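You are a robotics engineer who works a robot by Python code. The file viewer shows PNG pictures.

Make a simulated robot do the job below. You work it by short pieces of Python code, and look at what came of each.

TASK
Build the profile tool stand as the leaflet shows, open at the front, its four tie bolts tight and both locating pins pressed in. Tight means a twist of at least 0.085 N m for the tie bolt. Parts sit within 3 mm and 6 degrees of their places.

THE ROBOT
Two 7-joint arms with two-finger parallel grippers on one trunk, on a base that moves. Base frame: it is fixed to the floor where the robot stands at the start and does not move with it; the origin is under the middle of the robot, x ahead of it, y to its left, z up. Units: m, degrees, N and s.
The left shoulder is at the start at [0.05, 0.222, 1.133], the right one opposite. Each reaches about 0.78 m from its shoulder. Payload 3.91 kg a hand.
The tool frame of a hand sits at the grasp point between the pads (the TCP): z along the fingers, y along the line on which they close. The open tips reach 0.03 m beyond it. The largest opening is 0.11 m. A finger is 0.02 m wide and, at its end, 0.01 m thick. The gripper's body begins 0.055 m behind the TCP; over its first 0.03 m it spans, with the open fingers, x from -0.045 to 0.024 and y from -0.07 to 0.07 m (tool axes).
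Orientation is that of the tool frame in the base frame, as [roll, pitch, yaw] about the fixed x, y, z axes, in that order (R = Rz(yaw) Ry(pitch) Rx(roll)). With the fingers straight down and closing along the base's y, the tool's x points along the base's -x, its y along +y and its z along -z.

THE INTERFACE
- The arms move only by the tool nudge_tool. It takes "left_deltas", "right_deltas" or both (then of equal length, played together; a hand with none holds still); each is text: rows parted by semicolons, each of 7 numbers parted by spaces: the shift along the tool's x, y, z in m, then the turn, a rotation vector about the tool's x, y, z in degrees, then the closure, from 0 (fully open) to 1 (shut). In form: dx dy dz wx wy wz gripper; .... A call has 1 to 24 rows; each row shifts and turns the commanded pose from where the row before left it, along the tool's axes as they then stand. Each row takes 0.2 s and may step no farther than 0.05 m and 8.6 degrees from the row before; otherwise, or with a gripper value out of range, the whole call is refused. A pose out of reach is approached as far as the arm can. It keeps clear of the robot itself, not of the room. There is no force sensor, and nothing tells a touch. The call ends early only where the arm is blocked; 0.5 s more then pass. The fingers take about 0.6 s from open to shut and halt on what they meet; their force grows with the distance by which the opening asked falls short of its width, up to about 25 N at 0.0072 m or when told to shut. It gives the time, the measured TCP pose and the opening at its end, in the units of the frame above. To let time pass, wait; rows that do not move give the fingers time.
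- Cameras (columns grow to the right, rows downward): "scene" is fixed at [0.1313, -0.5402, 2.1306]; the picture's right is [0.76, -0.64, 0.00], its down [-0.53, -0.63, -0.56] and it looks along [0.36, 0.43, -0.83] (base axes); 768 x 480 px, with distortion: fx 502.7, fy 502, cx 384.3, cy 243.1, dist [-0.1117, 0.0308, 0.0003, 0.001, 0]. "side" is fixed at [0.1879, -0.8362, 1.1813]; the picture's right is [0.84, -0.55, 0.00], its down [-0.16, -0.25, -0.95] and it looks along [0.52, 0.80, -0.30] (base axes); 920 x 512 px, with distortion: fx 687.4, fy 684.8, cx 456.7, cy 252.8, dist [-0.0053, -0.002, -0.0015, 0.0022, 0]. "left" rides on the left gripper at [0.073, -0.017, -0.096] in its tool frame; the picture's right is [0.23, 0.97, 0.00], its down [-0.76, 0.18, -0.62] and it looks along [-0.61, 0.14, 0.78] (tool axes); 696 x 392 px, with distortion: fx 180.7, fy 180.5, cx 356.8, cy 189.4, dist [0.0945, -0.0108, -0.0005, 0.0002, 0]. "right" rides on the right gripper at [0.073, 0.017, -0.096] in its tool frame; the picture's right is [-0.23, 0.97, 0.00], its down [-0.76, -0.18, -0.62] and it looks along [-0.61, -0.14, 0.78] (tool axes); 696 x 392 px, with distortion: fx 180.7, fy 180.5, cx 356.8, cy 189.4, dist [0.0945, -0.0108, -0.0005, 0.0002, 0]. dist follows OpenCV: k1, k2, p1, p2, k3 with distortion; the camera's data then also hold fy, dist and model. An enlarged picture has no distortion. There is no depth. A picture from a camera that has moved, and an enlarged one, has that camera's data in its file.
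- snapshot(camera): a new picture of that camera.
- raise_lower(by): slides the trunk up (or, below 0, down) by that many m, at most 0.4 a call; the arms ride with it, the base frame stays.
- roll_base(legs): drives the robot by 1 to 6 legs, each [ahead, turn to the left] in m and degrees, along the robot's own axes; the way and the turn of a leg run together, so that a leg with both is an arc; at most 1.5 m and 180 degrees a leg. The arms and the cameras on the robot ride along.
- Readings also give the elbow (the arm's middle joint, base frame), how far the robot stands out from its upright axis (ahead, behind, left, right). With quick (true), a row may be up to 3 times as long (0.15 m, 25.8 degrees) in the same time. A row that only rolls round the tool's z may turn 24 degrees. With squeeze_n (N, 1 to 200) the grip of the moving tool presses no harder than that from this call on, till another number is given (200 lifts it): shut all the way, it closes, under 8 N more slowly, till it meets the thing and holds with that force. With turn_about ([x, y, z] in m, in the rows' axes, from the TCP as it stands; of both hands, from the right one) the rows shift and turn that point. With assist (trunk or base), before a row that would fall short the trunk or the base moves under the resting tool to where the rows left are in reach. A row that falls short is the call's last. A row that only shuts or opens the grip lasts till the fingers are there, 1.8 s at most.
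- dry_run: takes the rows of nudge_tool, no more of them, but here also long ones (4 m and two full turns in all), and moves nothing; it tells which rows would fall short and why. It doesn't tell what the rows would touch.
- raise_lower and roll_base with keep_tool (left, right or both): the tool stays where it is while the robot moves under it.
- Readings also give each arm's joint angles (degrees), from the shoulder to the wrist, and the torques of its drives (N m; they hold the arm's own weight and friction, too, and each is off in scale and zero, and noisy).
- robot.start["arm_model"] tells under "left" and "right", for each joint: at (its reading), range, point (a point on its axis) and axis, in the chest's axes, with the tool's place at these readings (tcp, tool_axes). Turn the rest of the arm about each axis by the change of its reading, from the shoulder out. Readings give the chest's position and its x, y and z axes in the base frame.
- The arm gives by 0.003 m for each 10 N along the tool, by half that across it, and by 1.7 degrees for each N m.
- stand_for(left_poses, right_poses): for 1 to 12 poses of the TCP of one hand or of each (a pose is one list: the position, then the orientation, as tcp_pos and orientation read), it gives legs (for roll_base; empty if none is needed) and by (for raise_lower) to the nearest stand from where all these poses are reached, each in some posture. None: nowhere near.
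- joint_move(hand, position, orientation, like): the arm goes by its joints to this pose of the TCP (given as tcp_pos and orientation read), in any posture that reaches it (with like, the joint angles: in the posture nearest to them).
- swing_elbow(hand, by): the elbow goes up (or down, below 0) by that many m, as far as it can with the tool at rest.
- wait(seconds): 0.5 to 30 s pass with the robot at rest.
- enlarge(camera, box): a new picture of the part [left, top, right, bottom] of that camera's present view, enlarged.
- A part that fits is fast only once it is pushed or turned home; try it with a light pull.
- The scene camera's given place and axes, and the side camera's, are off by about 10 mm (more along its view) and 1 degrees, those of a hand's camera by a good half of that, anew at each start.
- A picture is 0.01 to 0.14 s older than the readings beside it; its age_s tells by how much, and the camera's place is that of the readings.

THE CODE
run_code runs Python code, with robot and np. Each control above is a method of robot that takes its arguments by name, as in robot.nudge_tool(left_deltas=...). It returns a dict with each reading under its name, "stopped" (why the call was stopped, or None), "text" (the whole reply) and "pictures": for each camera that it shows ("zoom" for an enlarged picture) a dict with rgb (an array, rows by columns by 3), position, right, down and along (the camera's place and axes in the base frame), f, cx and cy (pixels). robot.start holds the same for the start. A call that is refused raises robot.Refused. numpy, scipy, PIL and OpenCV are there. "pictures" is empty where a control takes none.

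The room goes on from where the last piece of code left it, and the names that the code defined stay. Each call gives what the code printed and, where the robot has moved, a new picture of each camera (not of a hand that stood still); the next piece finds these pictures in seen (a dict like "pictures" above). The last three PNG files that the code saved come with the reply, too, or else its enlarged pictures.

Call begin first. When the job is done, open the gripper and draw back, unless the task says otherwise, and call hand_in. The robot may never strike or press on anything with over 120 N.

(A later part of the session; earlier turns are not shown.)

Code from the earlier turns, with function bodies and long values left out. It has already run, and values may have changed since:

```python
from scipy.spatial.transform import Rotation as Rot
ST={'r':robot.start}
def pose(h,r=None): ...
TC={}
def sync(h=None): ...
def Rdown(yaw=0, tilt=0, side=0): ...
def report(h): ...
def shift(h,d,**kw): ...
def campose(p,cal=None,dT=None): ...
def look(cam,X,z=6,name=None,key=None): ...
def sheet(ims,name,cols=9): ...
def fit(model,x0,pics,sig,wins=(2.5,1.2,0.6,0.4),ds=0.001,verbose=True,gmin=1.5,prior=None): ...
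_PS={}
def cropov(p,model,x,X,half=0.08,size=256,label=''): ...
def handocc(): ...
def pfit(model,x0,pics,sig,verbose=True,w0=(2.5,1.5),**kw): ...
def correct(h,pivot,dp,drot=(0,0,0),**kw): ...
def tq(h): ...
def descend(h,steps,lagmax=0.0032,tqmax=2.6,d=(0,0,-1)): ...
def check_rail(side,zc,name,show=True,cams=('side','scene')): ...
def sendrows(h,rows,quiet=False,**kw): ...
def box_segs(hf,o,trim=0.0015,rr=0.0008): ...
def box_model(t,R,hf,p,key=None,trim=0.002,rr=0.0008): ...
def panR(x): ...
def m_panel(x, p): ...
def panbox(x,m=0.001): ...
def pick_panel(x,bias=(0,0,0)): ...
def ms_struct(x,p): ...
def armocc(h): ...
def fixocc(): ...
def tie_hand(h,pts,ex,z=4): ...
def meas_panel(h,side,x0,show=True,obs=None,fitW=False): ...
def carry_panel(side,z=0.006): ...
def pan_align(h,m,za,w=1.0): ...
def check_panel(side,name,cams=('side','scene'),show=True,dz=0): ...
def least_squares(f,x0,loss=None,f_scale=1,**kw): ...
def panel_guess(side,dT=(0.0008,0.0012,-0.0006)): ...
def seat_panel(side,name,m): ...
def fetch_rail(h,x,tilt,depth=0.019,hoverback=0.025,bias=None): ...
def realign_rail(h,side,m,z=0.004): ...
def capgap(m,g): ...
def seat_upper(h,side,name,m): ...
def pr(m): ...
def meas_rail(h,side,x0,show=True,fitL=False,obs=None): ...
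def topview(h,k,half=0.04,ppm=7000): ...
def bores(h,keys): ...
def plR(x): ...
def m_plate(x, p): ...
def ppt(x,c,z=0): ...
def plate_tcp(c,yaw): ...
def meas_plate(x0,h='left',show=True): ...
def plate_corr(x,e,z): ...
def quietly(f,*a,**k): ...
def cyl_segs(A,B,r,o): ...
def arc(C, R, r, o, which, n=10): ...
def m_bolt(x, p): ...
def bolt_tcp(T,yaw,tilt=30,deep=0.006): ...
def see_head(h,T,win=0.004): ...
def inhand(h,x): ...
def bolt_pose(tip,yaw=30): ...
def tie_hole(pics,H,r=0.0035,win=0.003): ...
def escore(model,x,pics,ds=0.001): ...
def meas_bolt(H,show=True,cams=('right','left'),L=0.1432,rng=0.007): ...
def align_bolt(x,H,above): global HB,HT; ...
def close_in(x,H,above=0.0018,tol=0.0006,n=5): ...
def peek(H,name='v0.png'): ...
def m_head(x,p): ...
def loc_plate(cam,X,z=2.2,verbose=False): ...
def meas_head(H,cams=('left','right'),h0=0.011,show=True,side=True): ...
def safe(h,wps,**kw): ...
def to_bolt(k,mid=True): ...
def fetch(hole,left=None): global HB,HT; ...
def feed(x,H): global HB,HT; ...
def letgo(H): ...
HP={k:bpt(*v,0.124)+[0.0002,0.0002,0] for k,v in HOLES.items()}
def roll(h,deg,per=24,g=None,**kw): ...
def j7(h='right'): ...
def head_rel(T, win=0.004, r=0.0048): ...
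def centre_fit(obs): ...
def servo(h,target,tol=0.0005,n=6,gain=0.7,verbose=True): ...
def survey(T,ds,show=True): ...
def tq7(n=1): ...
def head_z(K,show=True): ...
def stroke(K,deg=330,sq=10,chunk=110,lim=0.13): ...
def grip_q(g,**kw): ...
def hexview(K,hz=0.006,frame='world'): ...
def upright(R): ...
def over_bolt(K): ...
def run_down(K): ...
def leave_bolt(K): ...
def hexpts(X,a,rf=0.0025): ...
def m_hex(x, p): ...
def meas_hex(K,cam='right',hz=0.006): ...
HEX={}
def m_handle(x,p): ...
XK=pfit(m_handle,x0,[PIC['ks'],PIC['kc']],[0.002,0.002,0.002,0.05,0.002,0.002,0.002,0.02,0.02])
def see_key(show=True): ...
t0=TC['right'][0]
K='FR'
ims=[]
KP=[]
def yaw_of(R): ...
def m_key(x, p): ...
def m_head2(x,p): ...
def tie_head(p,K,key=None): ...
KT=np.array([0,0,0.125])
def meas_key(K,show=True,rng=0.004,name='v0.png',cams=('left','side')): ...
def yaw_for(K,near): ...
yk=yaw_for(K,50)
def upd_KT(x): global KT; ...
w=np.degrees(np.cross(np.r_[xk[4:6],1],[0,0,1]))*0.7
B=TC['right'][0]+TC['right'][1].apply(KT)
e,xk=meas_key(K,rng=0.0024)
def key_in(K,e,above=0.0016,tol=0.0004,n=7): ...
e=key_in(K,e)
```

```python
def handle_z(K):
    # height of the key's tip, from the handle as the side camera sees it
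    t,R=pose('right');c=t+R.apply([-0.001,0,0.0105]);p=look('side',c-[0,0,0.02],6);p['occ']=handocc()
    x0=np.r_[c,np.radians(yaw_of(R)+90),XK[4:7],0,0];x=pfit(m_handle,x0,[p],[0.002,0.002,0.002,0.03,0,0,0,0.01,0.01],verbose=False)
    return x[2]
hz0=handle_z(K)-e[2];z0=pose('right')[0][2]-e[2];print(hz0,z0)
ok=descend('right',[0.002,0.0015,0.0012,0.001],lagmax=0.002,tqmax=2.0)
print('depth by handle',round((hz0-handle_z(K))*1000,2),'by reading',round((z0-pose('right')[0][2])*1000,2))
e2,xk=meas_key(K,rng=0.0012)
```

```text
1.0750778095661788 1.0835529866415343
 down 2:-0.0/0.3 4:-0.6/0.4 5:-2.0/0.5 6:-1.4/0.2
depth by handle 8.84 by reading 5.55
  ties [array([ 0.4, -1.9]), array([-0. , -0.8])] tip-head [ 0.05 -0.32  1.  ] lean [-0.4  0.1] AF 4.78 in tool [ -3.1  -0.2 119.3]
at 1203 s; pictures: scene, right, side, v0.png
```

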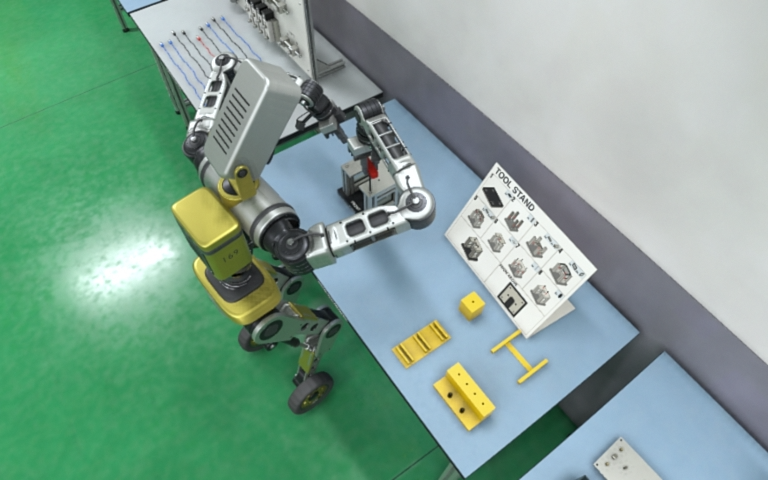

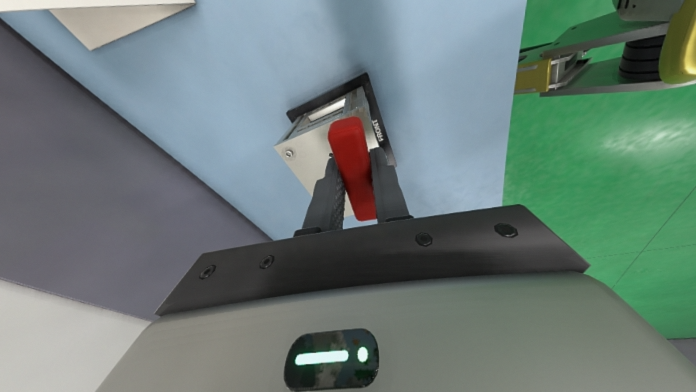

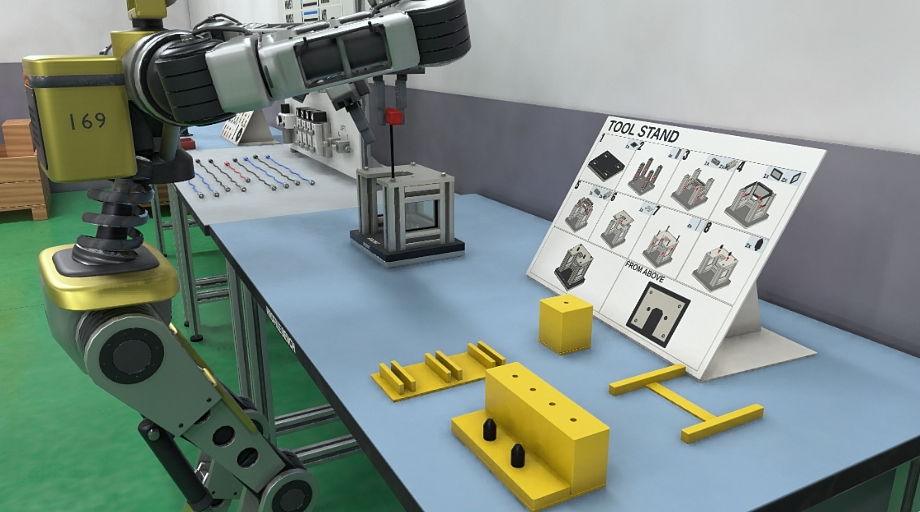

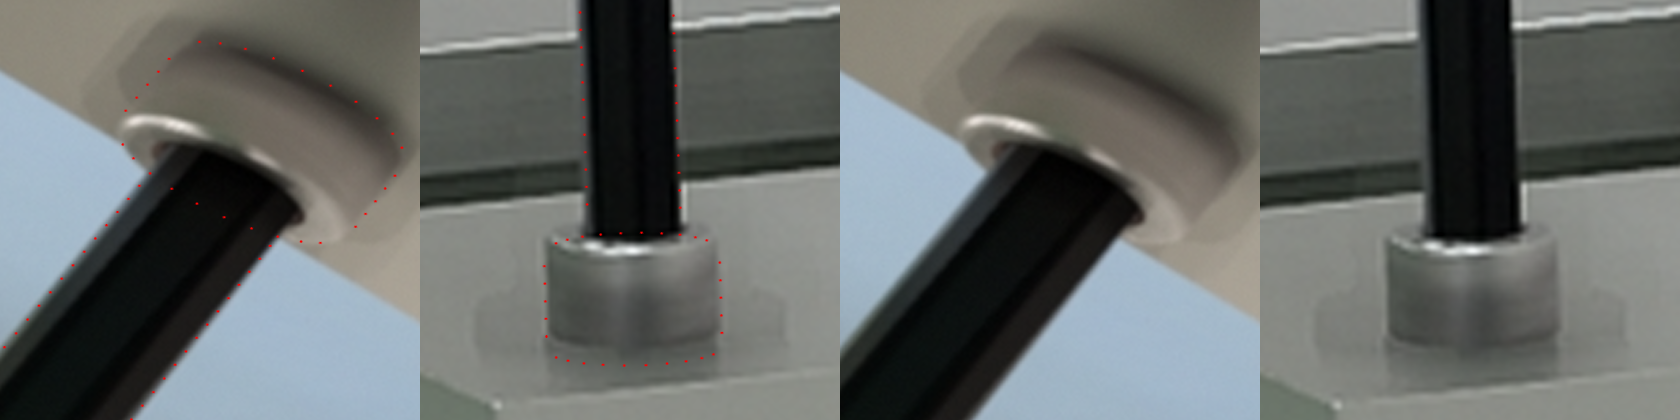

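```python
def tighten(target=0.16,step=1.5,maxdeg=45,z=None):
    z=tq7(6) if z is None else z;b=tq('right').copy();done=0;log=[];t=0
    while done<maxdeg:
        roll('right',step);done+=step;t0=tq('right')[6]-z;t=tq7(3)-z;f=np.linalg.norm((tq('right')-b)[:4])
        log.append('%.1f:%.2f,%.3f/%.1f'%(done,t0,t,f))
        if t>target or f>6: break
    print('zero %.3f'%z,' '.join(log));print(' hold',[round(tq7(4)-z,3) for i in range(2)],ST['r']['right_width']);return done,z
j0=j7();done,z7=tighten(maxdeg=24)
e2,xk=meas_key(K,rng=0.0012)
```

```text
zero 0.017 1.5:0.02,-0.007/0.4 3.0:0.01,0.003/0.2 4.5:0.02,0.000/0.3 6.0:0.01,0.000/0.3 7.5:0.05,0.020/0.4 9.0:0.05,0.013/0.2 10.5:-0.04,-0.010/0.6 12.0:0.12,0.080/0.3 13.5:0.13,0.100/0.2 15.0:0.14,0.097/0.1 16.5:0.13,0.097/0.2 18.0:0.12,0.090/0.2 19.5:0.03,0.063/0.5 21.0:0.14,0.120/1.4 22.5:0.15,0.117/0.6 24.0:0.16,0.123/0.3
 hold [0.093, 0.103] 0.0215
  ties [array([ 0.5, -1.9]), array([-0. , -0.9])] tip-head [-0.04  0.28  1.  ] lean [ 0. -0.] AF 4.77 in tool [ -3.    1.4 119.6]
at 1233 s; pictures: scene, right, side, v0.png
```

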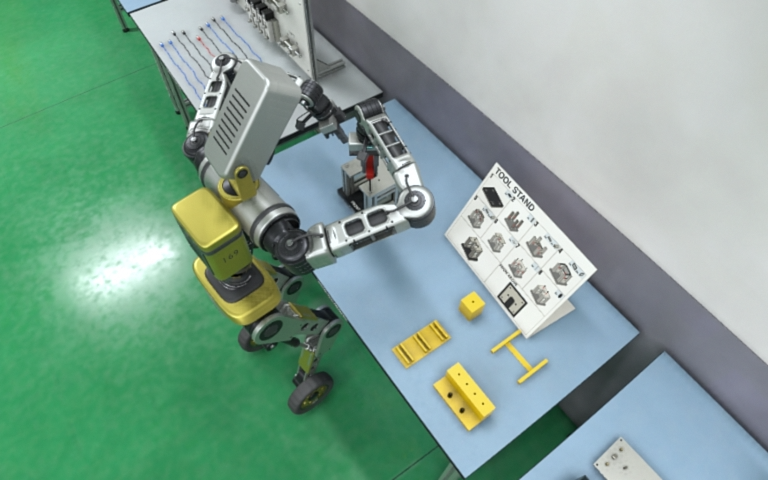

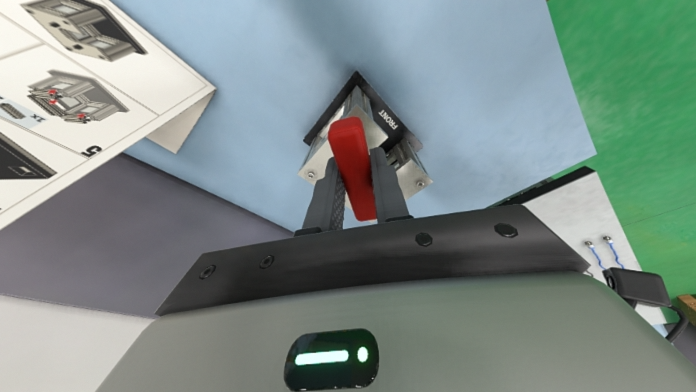

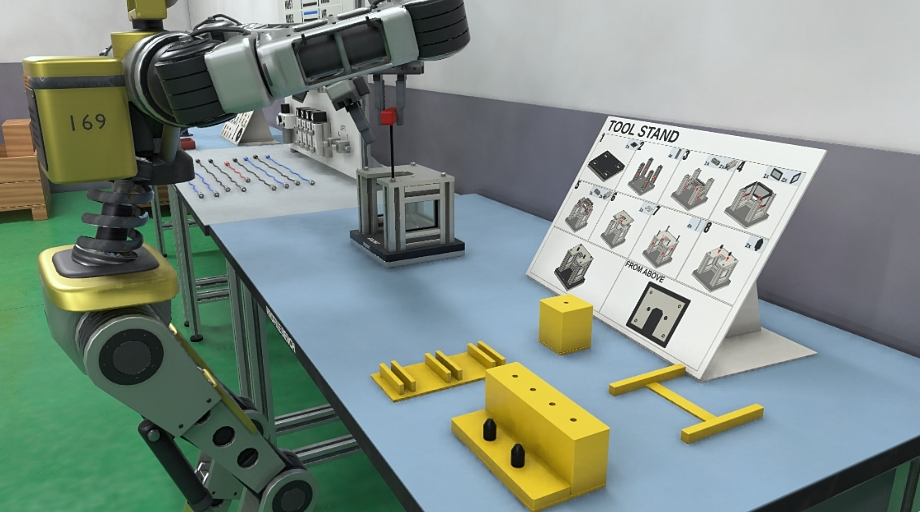

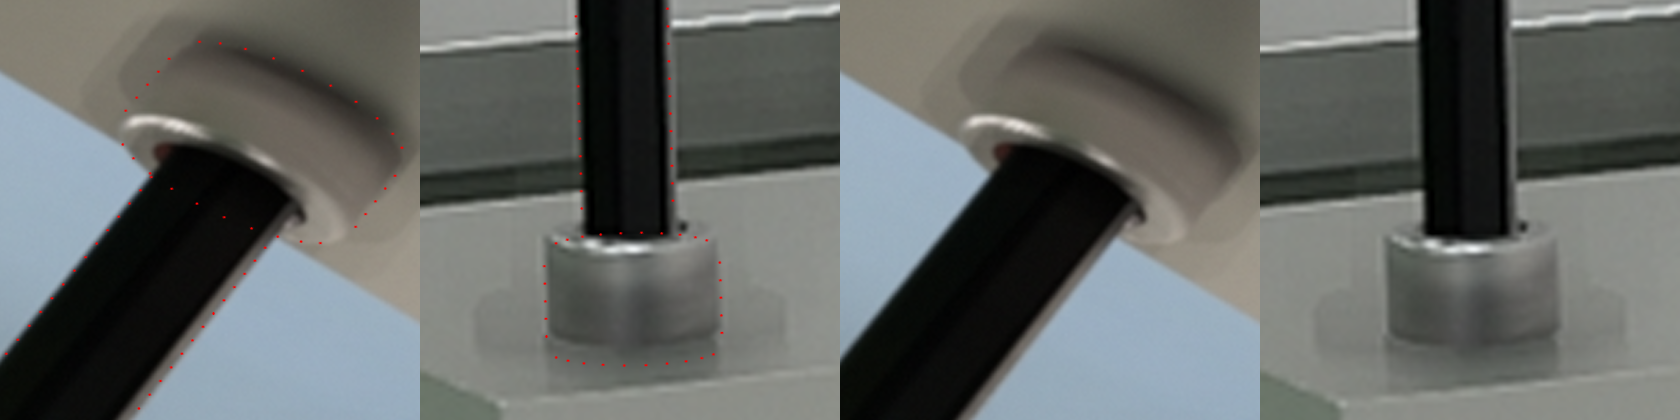

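```python
d2,_=tighten(target=0.16,step=3,maxdeg=36,z=z7);print(j7()-j0)
e2,xk=meas_key(K,rng=0.0012)
```

```text
zero 0.017 3.0:0.14,0.087/0.3 6.0:0.16,0.123/0.3 9.0:0.15,0.120/0.6 12.0:0.11,0.110/0.6 15.0:0.16,0.123/1.4 18.0:0.14,0.150/1.4 21.0:0.18,0.160/1.5 24.0:0.21,0.177/0.7
 hold [0.153, 0.166] 0.0215
46.8
  ties [array([ 0.5, -2. ]), array([-0. , -0.9])] tip-head [-0.03  0.06  1.  ] lean [ 0.4 -0.3] AF 4.80 in tool [ -2.8   3.1 120.1]
at 1248 s; pictures: scene, right, side, v0.png
```

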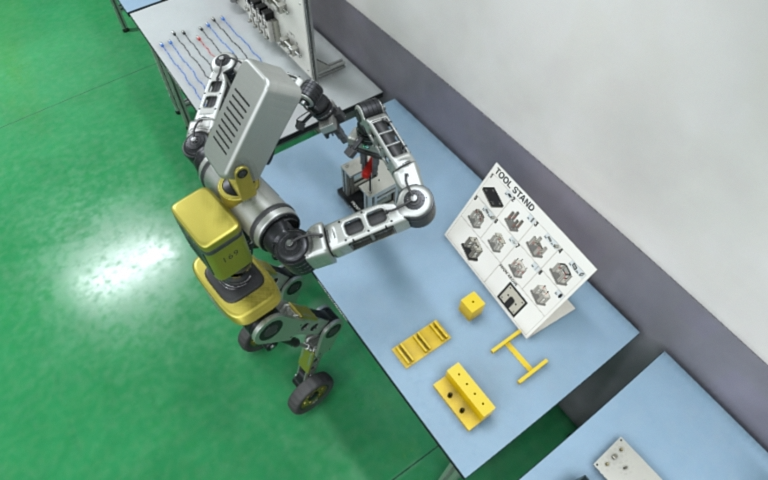

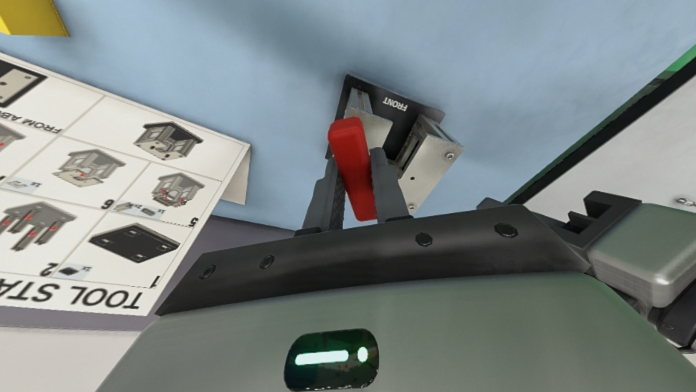

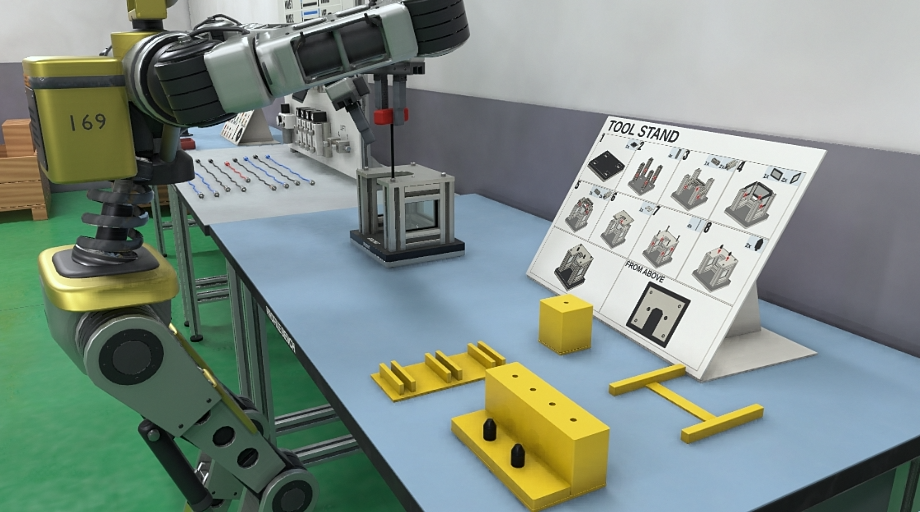

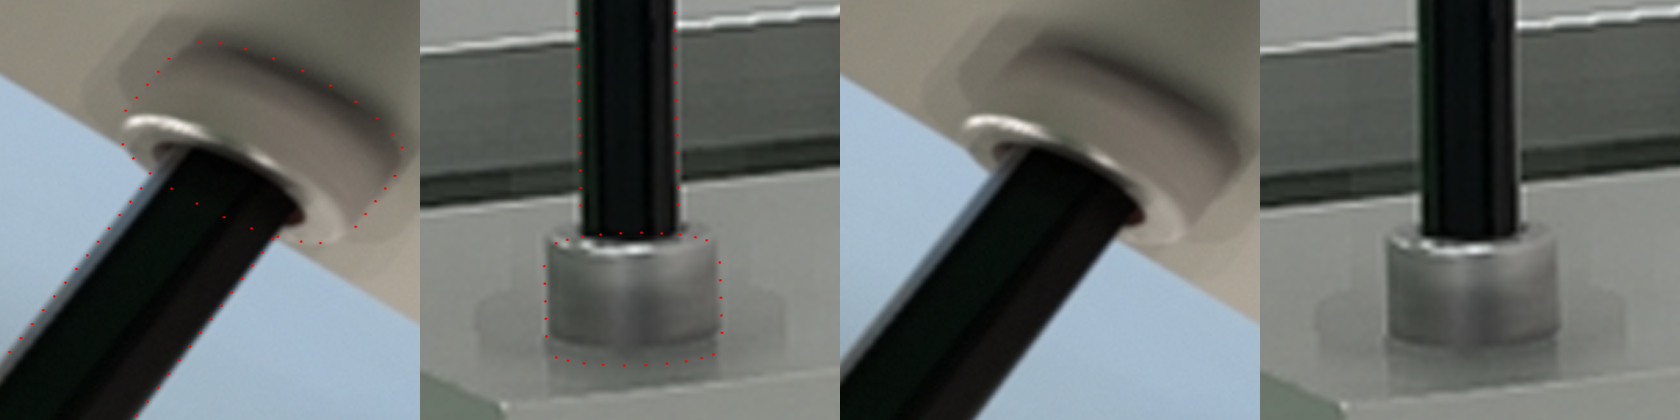

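```python
TORQ={'FR':0.16}
def key_out():
    roll('right',-9);print(' after easing',round(tq7(3)-z7,3));assert descend('right',[0.003,0.005,0.02],d=(0,0,1))
KT=np.array([-0.003,0.001,0.125])
def key_over(K,left=None,near=50):
    if left is not None: safe('left',[left])
    R=Rdown(yaw_for(K,near),0);T=HP[K]+[0,0,0.006];sync('right')
    safe('right',[(T+[0,0,0.025]-R.apply(KT),R),(T+[0,0,0.008]-R.apply(KT),R)],step=0.02,ang=7)
    e,xk=meas_key(K);upd_KT(xk)
    w=np.degrees(np.cross(np.r_[xk[4:6],1],[0,0,1]))*0.6;B=TC['right'][0]+TC['right'][1].apply(KT)
    correct('right',B,-e+[0,0,0.003],w,step=0.003,quiet=True)
    e,xk=meas_key(K,rng=0.0024);return key_in(K,e)
key_out()
K='BL';e=key_over(K,left=(np.array([0.78,0.54,1.02]),Rdown(-25,25)))
```

```text
after easing -0.007
 down 3:1.9/1.2 8:0.9/0.9 28:0.9/0.7
  ties [array([ 0.7, -0.7]), array([-0.1,  0.1])] tip-head [-0.88  1.32 10.65] lean [-0.6 -0.1] AF 4.59 in tool [ -4.1   0.5 124.2]
  ties [array([0.7, 0.5]), array([-0.1,  0.1])] tip-head [-0.98  1.2   1.64] lean [ 0.1 -0.1] AF 4.62 in tool [ -1.9   2.  124.6]
  ties [array([0.8, 0.6]), array([-0.1,  0.1])] tip-head [-0.34  0.7  -0.47] lean [ 0.1 -0.3] AF 4.64 in tool [ -2.8   1.2 125.6]
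  ties [array([0.8, 0.5]), array([-0.1,  0.1])] tip-head [0.2  0.11 2.25] lean [ 0.2 -0.1] AF 4.62 in tool [ -3.5   1.6 125.7]
at 1258 s; pictures: scene, right, left, side, v0.png
```

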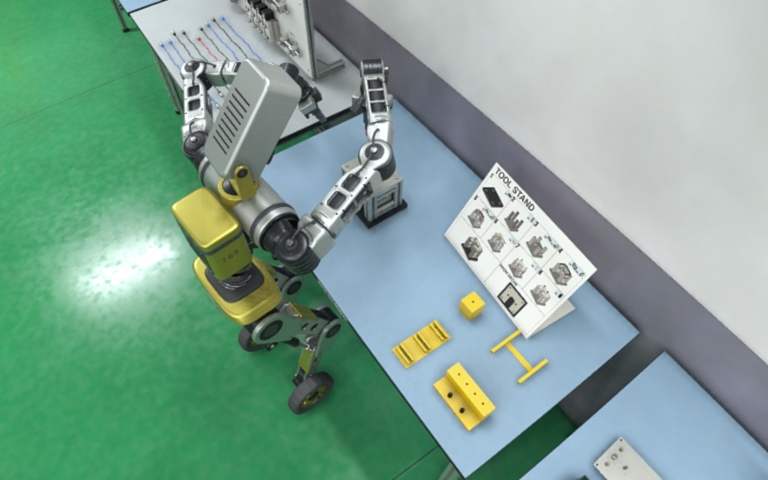

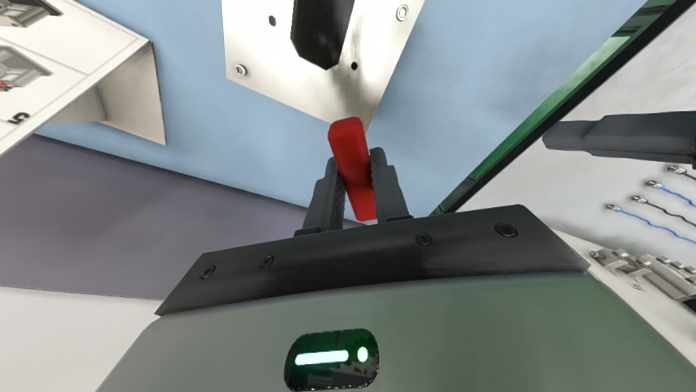

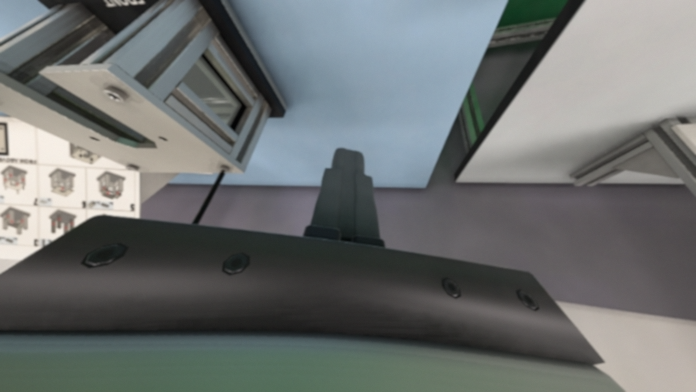

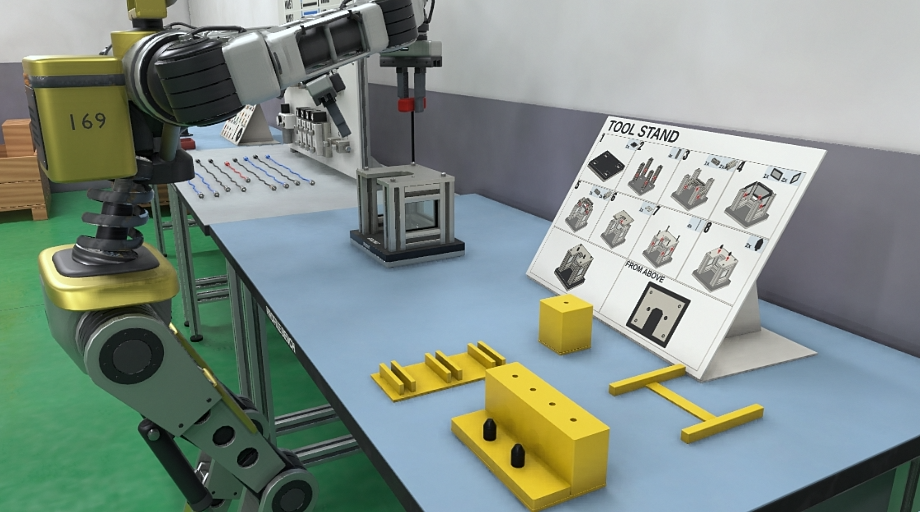

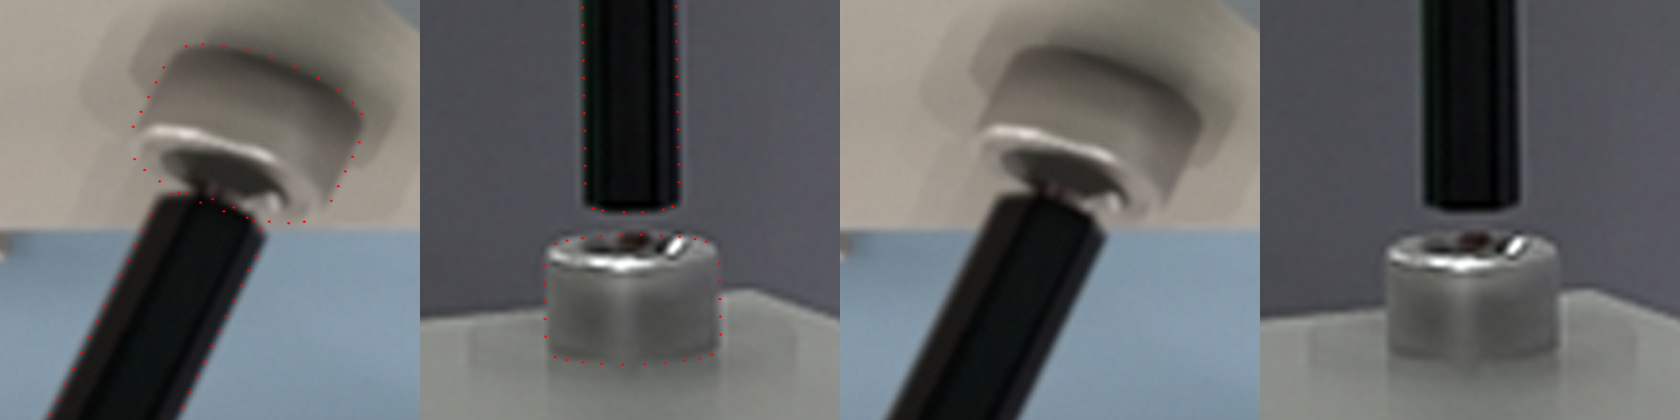

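```python
def key_do(K,e,maxdeg=90):
    z0=pose('right')[0][2]-e[2];z=tq7(6);b=tq('right').copy()
    ok=descend('right',[e[2]-0.0003,0.0015,0.0012,0.001],lagmax=0.0022,tqmax=2.0)
    print('depth by reading',round((z0-pose('right')[0][2])*1000,2),np.round(tq('right')-b,2))
    if not ok or (tq('right')-b)[0]<-2.0: meas_key(K,rng=0.0012);return False
    j0=j7();done,_=tighten(step=3,maxdeg=maxdeg,z=z);print(j7()-j0);meas_key(K,rng=0.0012);return True
ok=key_do(K,e)
```

```text
down 2:-0.2/0.6 3:-0.8/0.3 5:-0.0/0.5 6:-1.4/0.7
depth by reading 5.15 [-0.44 -0.04 -0.1  -0.41 -0.04 -0.03 -0.01]
zero 0.005 3.0:0.01,0.008/0.5 6.0:0.05,0.018/0.8 9.0:0.01,0.012/0.7 12.0:0.11,0.068/1.2 15.0:0.08,0.082/1.2 18.0:0.12,0.095/1.2 21.0:0.07,0.068/0.5 24.0:0.15,0.115/1.2 27.0:0.10,0.108/1.2 30.0:0.07,0.098/1.0 33.0:0.15,0.128/1.2 36.0:0.12,0.125/1.2 39.0:0.04,0.092/1.2 42.0:0.17,0.142/1.3 45.0:0.11,0.128/1.4 48.0:0.12,0.142/1.5 51.0:0.17,0.168/1.2
 hold [0.152, 0.155] 0.0215
50.89999999999999
  ties [array([ 0.7, -2. ]), array([-0.,  0.])] tip-head [ 1.15 -1.8   1.  ] lean [ 0.1 -0.7] AF 4.64 in tool [ -2.9   0.  119.7]
at 1292 s; pictures: scene, right, side, v0.png
```

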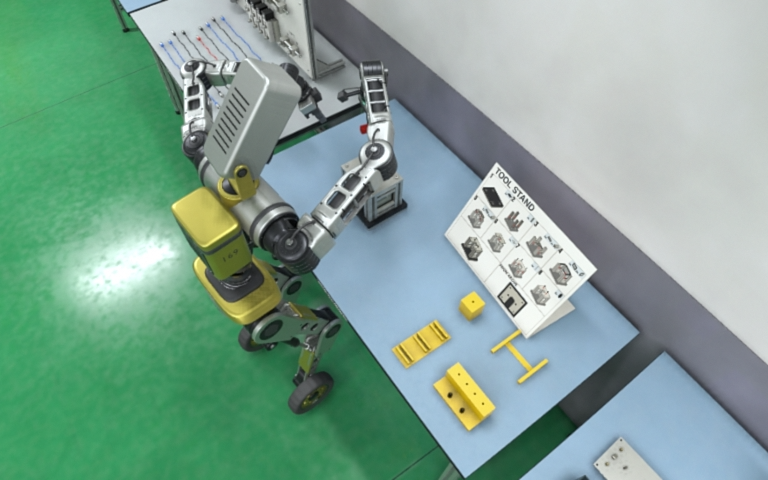

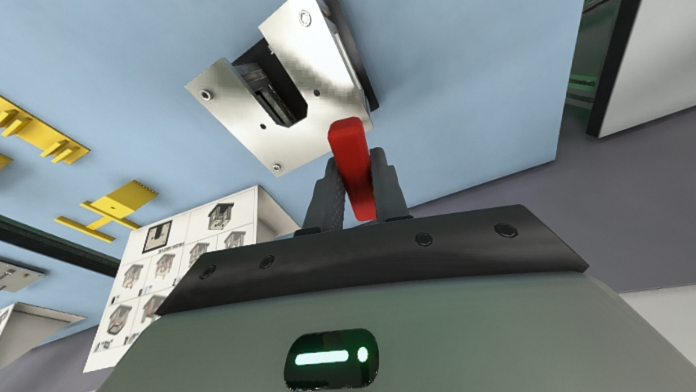

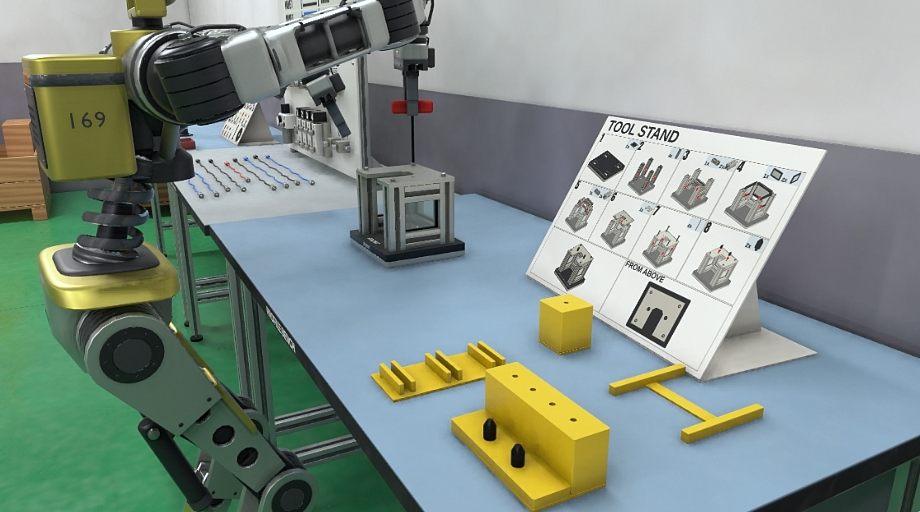

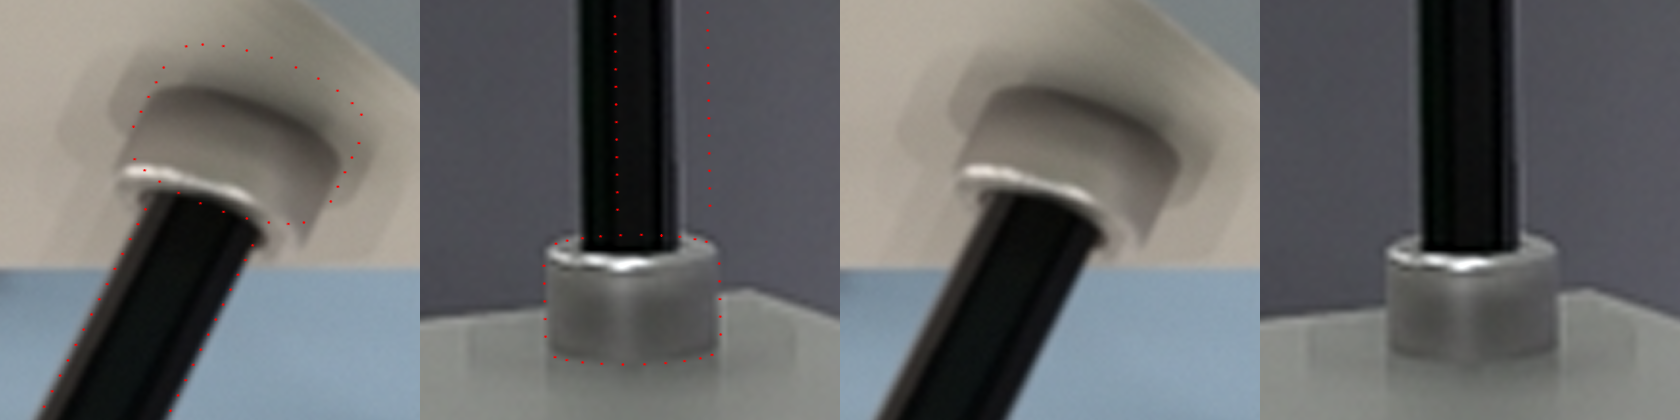

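```python
TORQ['BL']=0.155;z7=0.005
key_out()
K='FL';e=key_over(K,left=(np.array([0.745,0.545,1.015]),Rdown(-8,25)),near=60)
```

```text
after easing 0.022
 down 3:2.5/2.2 8:-1.0/1.5 28:-0.5/0.9
  ties [array([ 1. , -2.2]), array([-0.2,  0.1])] tip-head [-0.88  0.73  8.82] lean [-0.1 -0.4] AF 4.78 in tool [ -3.6   0.9 124.2]
  ties [array([ 0.8, -1.9]), array([-0. , -0.8])] tip-head [-0.1   0.63  2.77] lean [-0.2 -0.5] AF 4.77 in tool [ -3.1   1.2 123.7]
  ties [array([ 0.8, -1.9]), array([-0.1, -0.8])] tip-head [0.02 0.52 2.58] lean [-0.2 -0.4] AF 4.77 in tool [ -3.2   1.3 123.8]
  ties [array([ 0.8, -1.8]), array([-0.1, -1. ])] tip-head [0.   0.68 1.  ] lean [-0.2 -0.4] AF 4.78 in tool [ -4.    2.5 123.8]
  ties [array([ 0.8, -2.1]), array([-0.1, -0.9])] tip-head [ 0.31 -0.35  0.92] lean [-0.1 -0.5] AF 4.83 in tool [ -3.9   2.  124.4]
  ties [array([ 0.8, -1.8]), array([-0.1, -0.9])] tip-head [-0.12 -0.54  0.76] lean [-0.2 -0.5] AF 4.79 in tool [ -3.9   0.9 125.4]
  ties [array([ 0.8, -2.4]), array([-0.1,  0. ])] tip-head [-0.36 -0.38 -0.18] lean [-0.2 -0.3] AF 4.78 in tool [ -3.9   2.3 126.7]
  ties [array([ 0.7, -1.4]), array([-0.1, -0.9])] tip-head [-0.17  0.08  3.46] lean [-0.1 -0.4] AF 4.78 in tool [ -3.6   1.9 123.6]
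  ties [array([ 0.8, -1.9]), array([-0.1, -0.9])] tip-head [0.26 0.64 3.19] lean [-0.2 -0.5] AF 4.78 in tool [ -3.7   2.4 122.5]
at 1304 s; pictures: scene, right, left, side, v0.png
```

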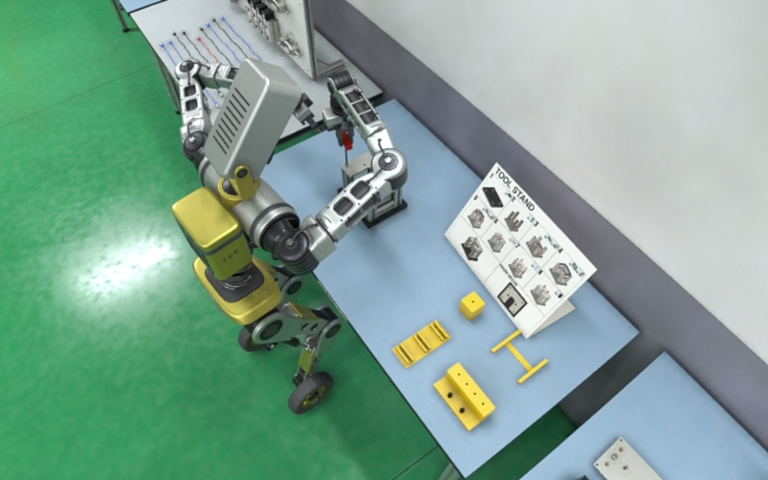

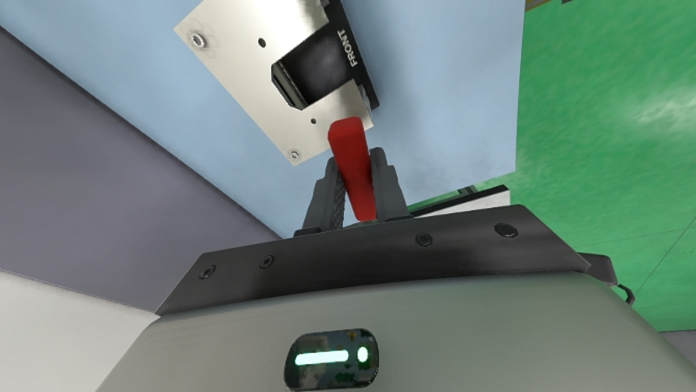

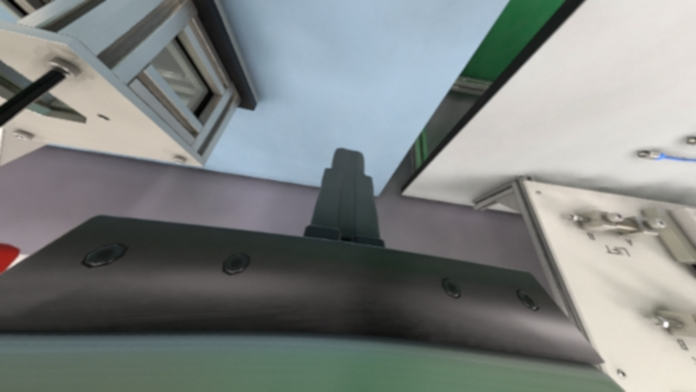

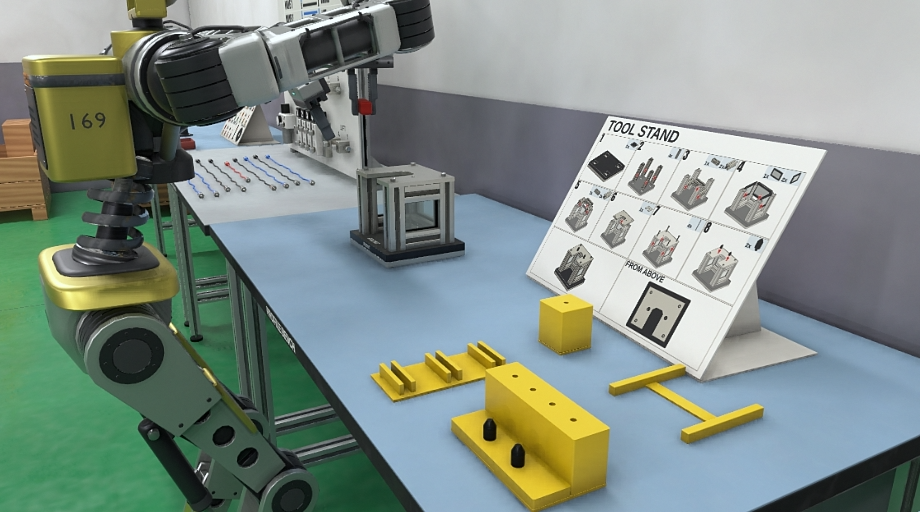

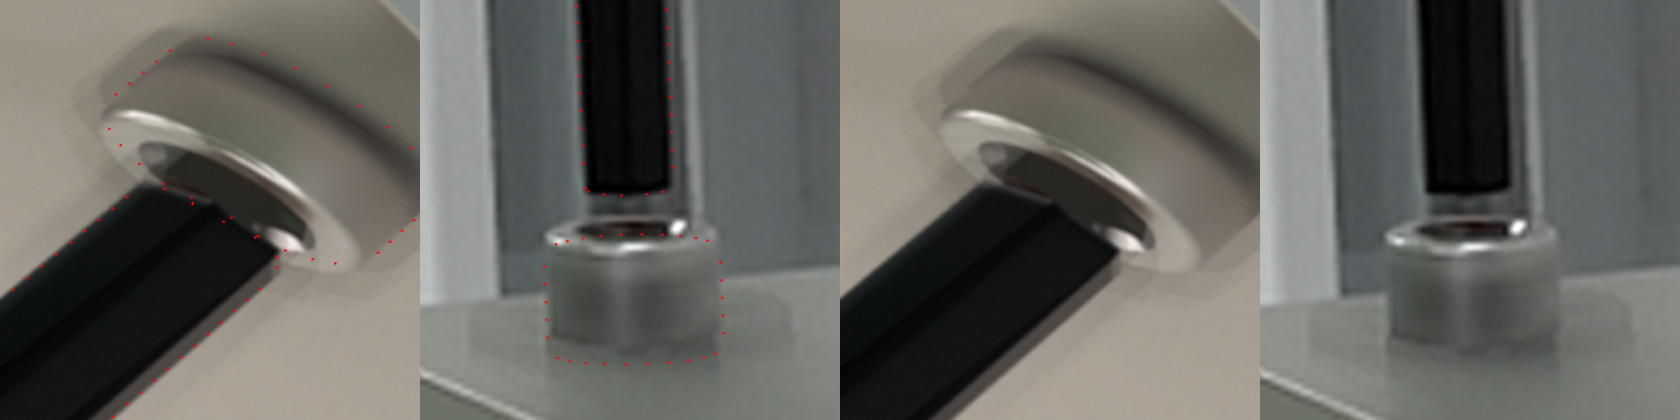

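```python
_tie=tie_head
def tie_head(p,K,key=None):
    if p['cam']=='side': return np.zeros(2)
    return _tie(p,K)
shift('right',[-0.0002,-0.0005,-0.0005],quiet=True);e,xk=meas_key(K,rng=0.0016,name='v1.png')
if np.linalg.norm(e[:2])<0.0006: ok=key_do(K,e)
```

```text
ties [array([ 0.8, -2. ]), array([0., 0.])] tip-head [ 0.29  0.5  -0.26] lean [-0.2 -0.2] AF 4.79 in tool [ -3.7   2.4 125.8]
 down -1:-0.6/0.2 1:0.2/0.7 2:0.5/0.9 3:0.0/0.9
depth by reading 3.46 [-0.63  0.25 -0.23  0.26 -0.09  0.05  0.01]
zero 0.008 3.0:0.03,0.012/0.9 6.0:0.06,0.032/0.9 9.0:0.07,0.035/1.1 12.0:0.11,0.088/0.9 15.0:0.14,0.108/1.4 18.0:0.15,0.125/1.3 21.0:0.11,0.108/1.3 24.0:0.15,0.138/1.4 27.0:0.15,0.138/1.3 30.0:0.18,0.152/1.4 33.0:0.18,0.172/1.3
 hold [0.144, 0.137] 0.0213
32.1
  ties [array([ 0.8, -1.5]), array([0., 0.])] tip-head [0.06 0.01 1.  ] lean [ 0.2 -0.4] AF 4.89 in tool [ -3.4   2.3 121.4]
at 1329 s; pictures: scene, right, side, v1.png, v0.png
```

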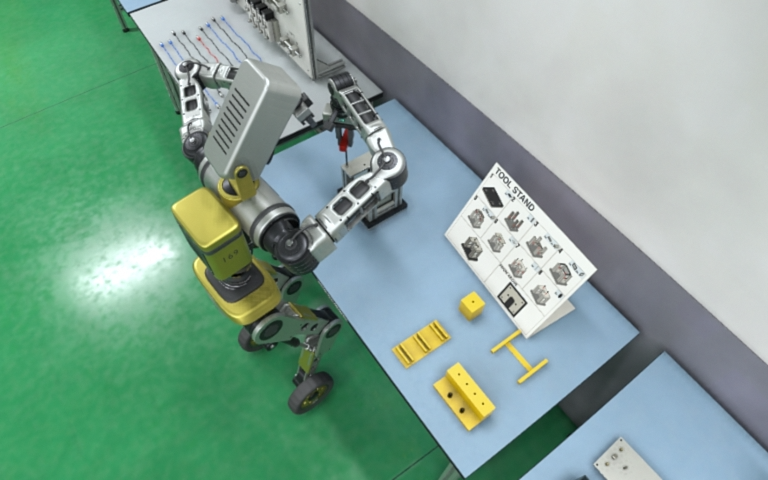

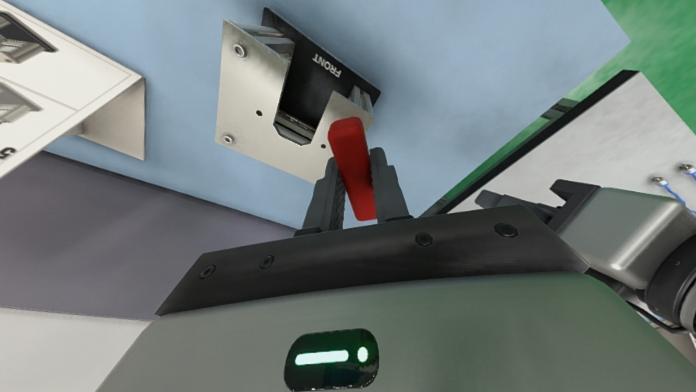

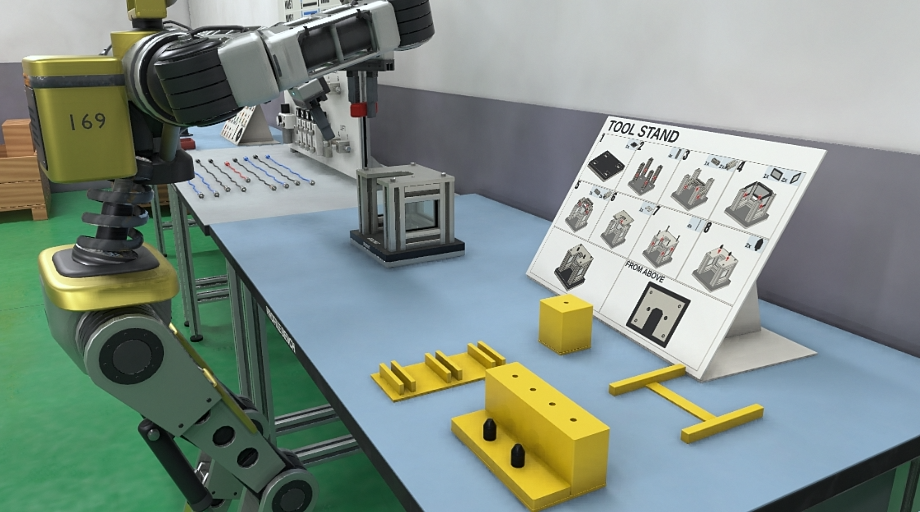

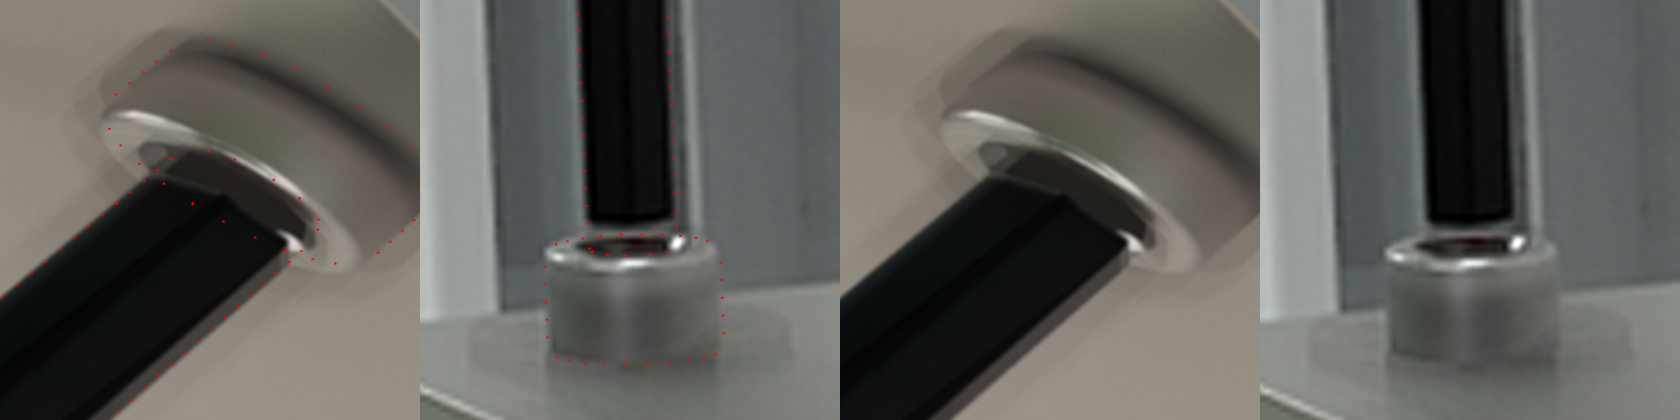

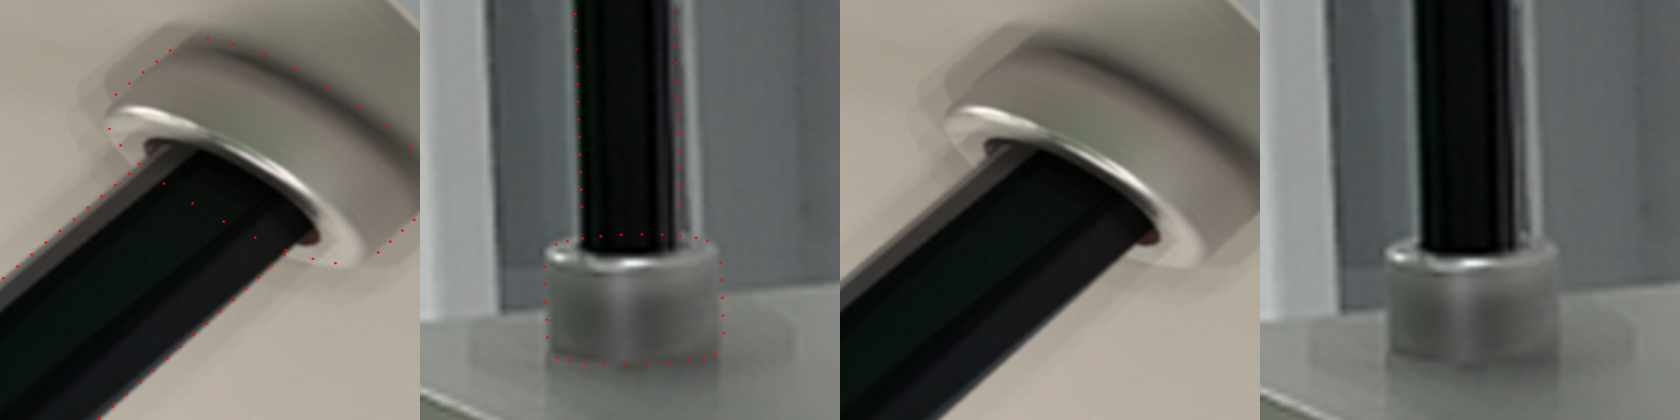

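```python
roll('right',-9);z=tq7(6);print('eased',round(z,3));b=tq('right').copy()
ok=descend('right',[0.001,0.0008],lagmax=0.0022,tqmax=2.0);print(np.round(tq('right')-b,2))
done,_=tighten(step=3,maxdeg=40,z=0.008);meas_key(K,rng=0.0012)
```

```text
eased 0.018
 down 1:0.9/1.9 2:0.8/1.8
[-1.76  0.12 -0.18  0.01  0.15  0.07 -0.02]
zero 0.008 3.0:0.02,0.015/1.7 6.0:0.05,0.039/1.7 9.0:0.18,0.145/1.7 12.0:0.19,0.165/1.9
 hold [0.135, 0.124] 0.0213
  ties [array([ 0.7, -1.5]), array([0., 0.])] tip-head [0.01 0.03 1.  ] lean [ 0.2 -0.7] AF 4.86 in tool [ -4.1   2.4 120.3]
at 1342 s; pictures: scene, right, side, v0.png
```

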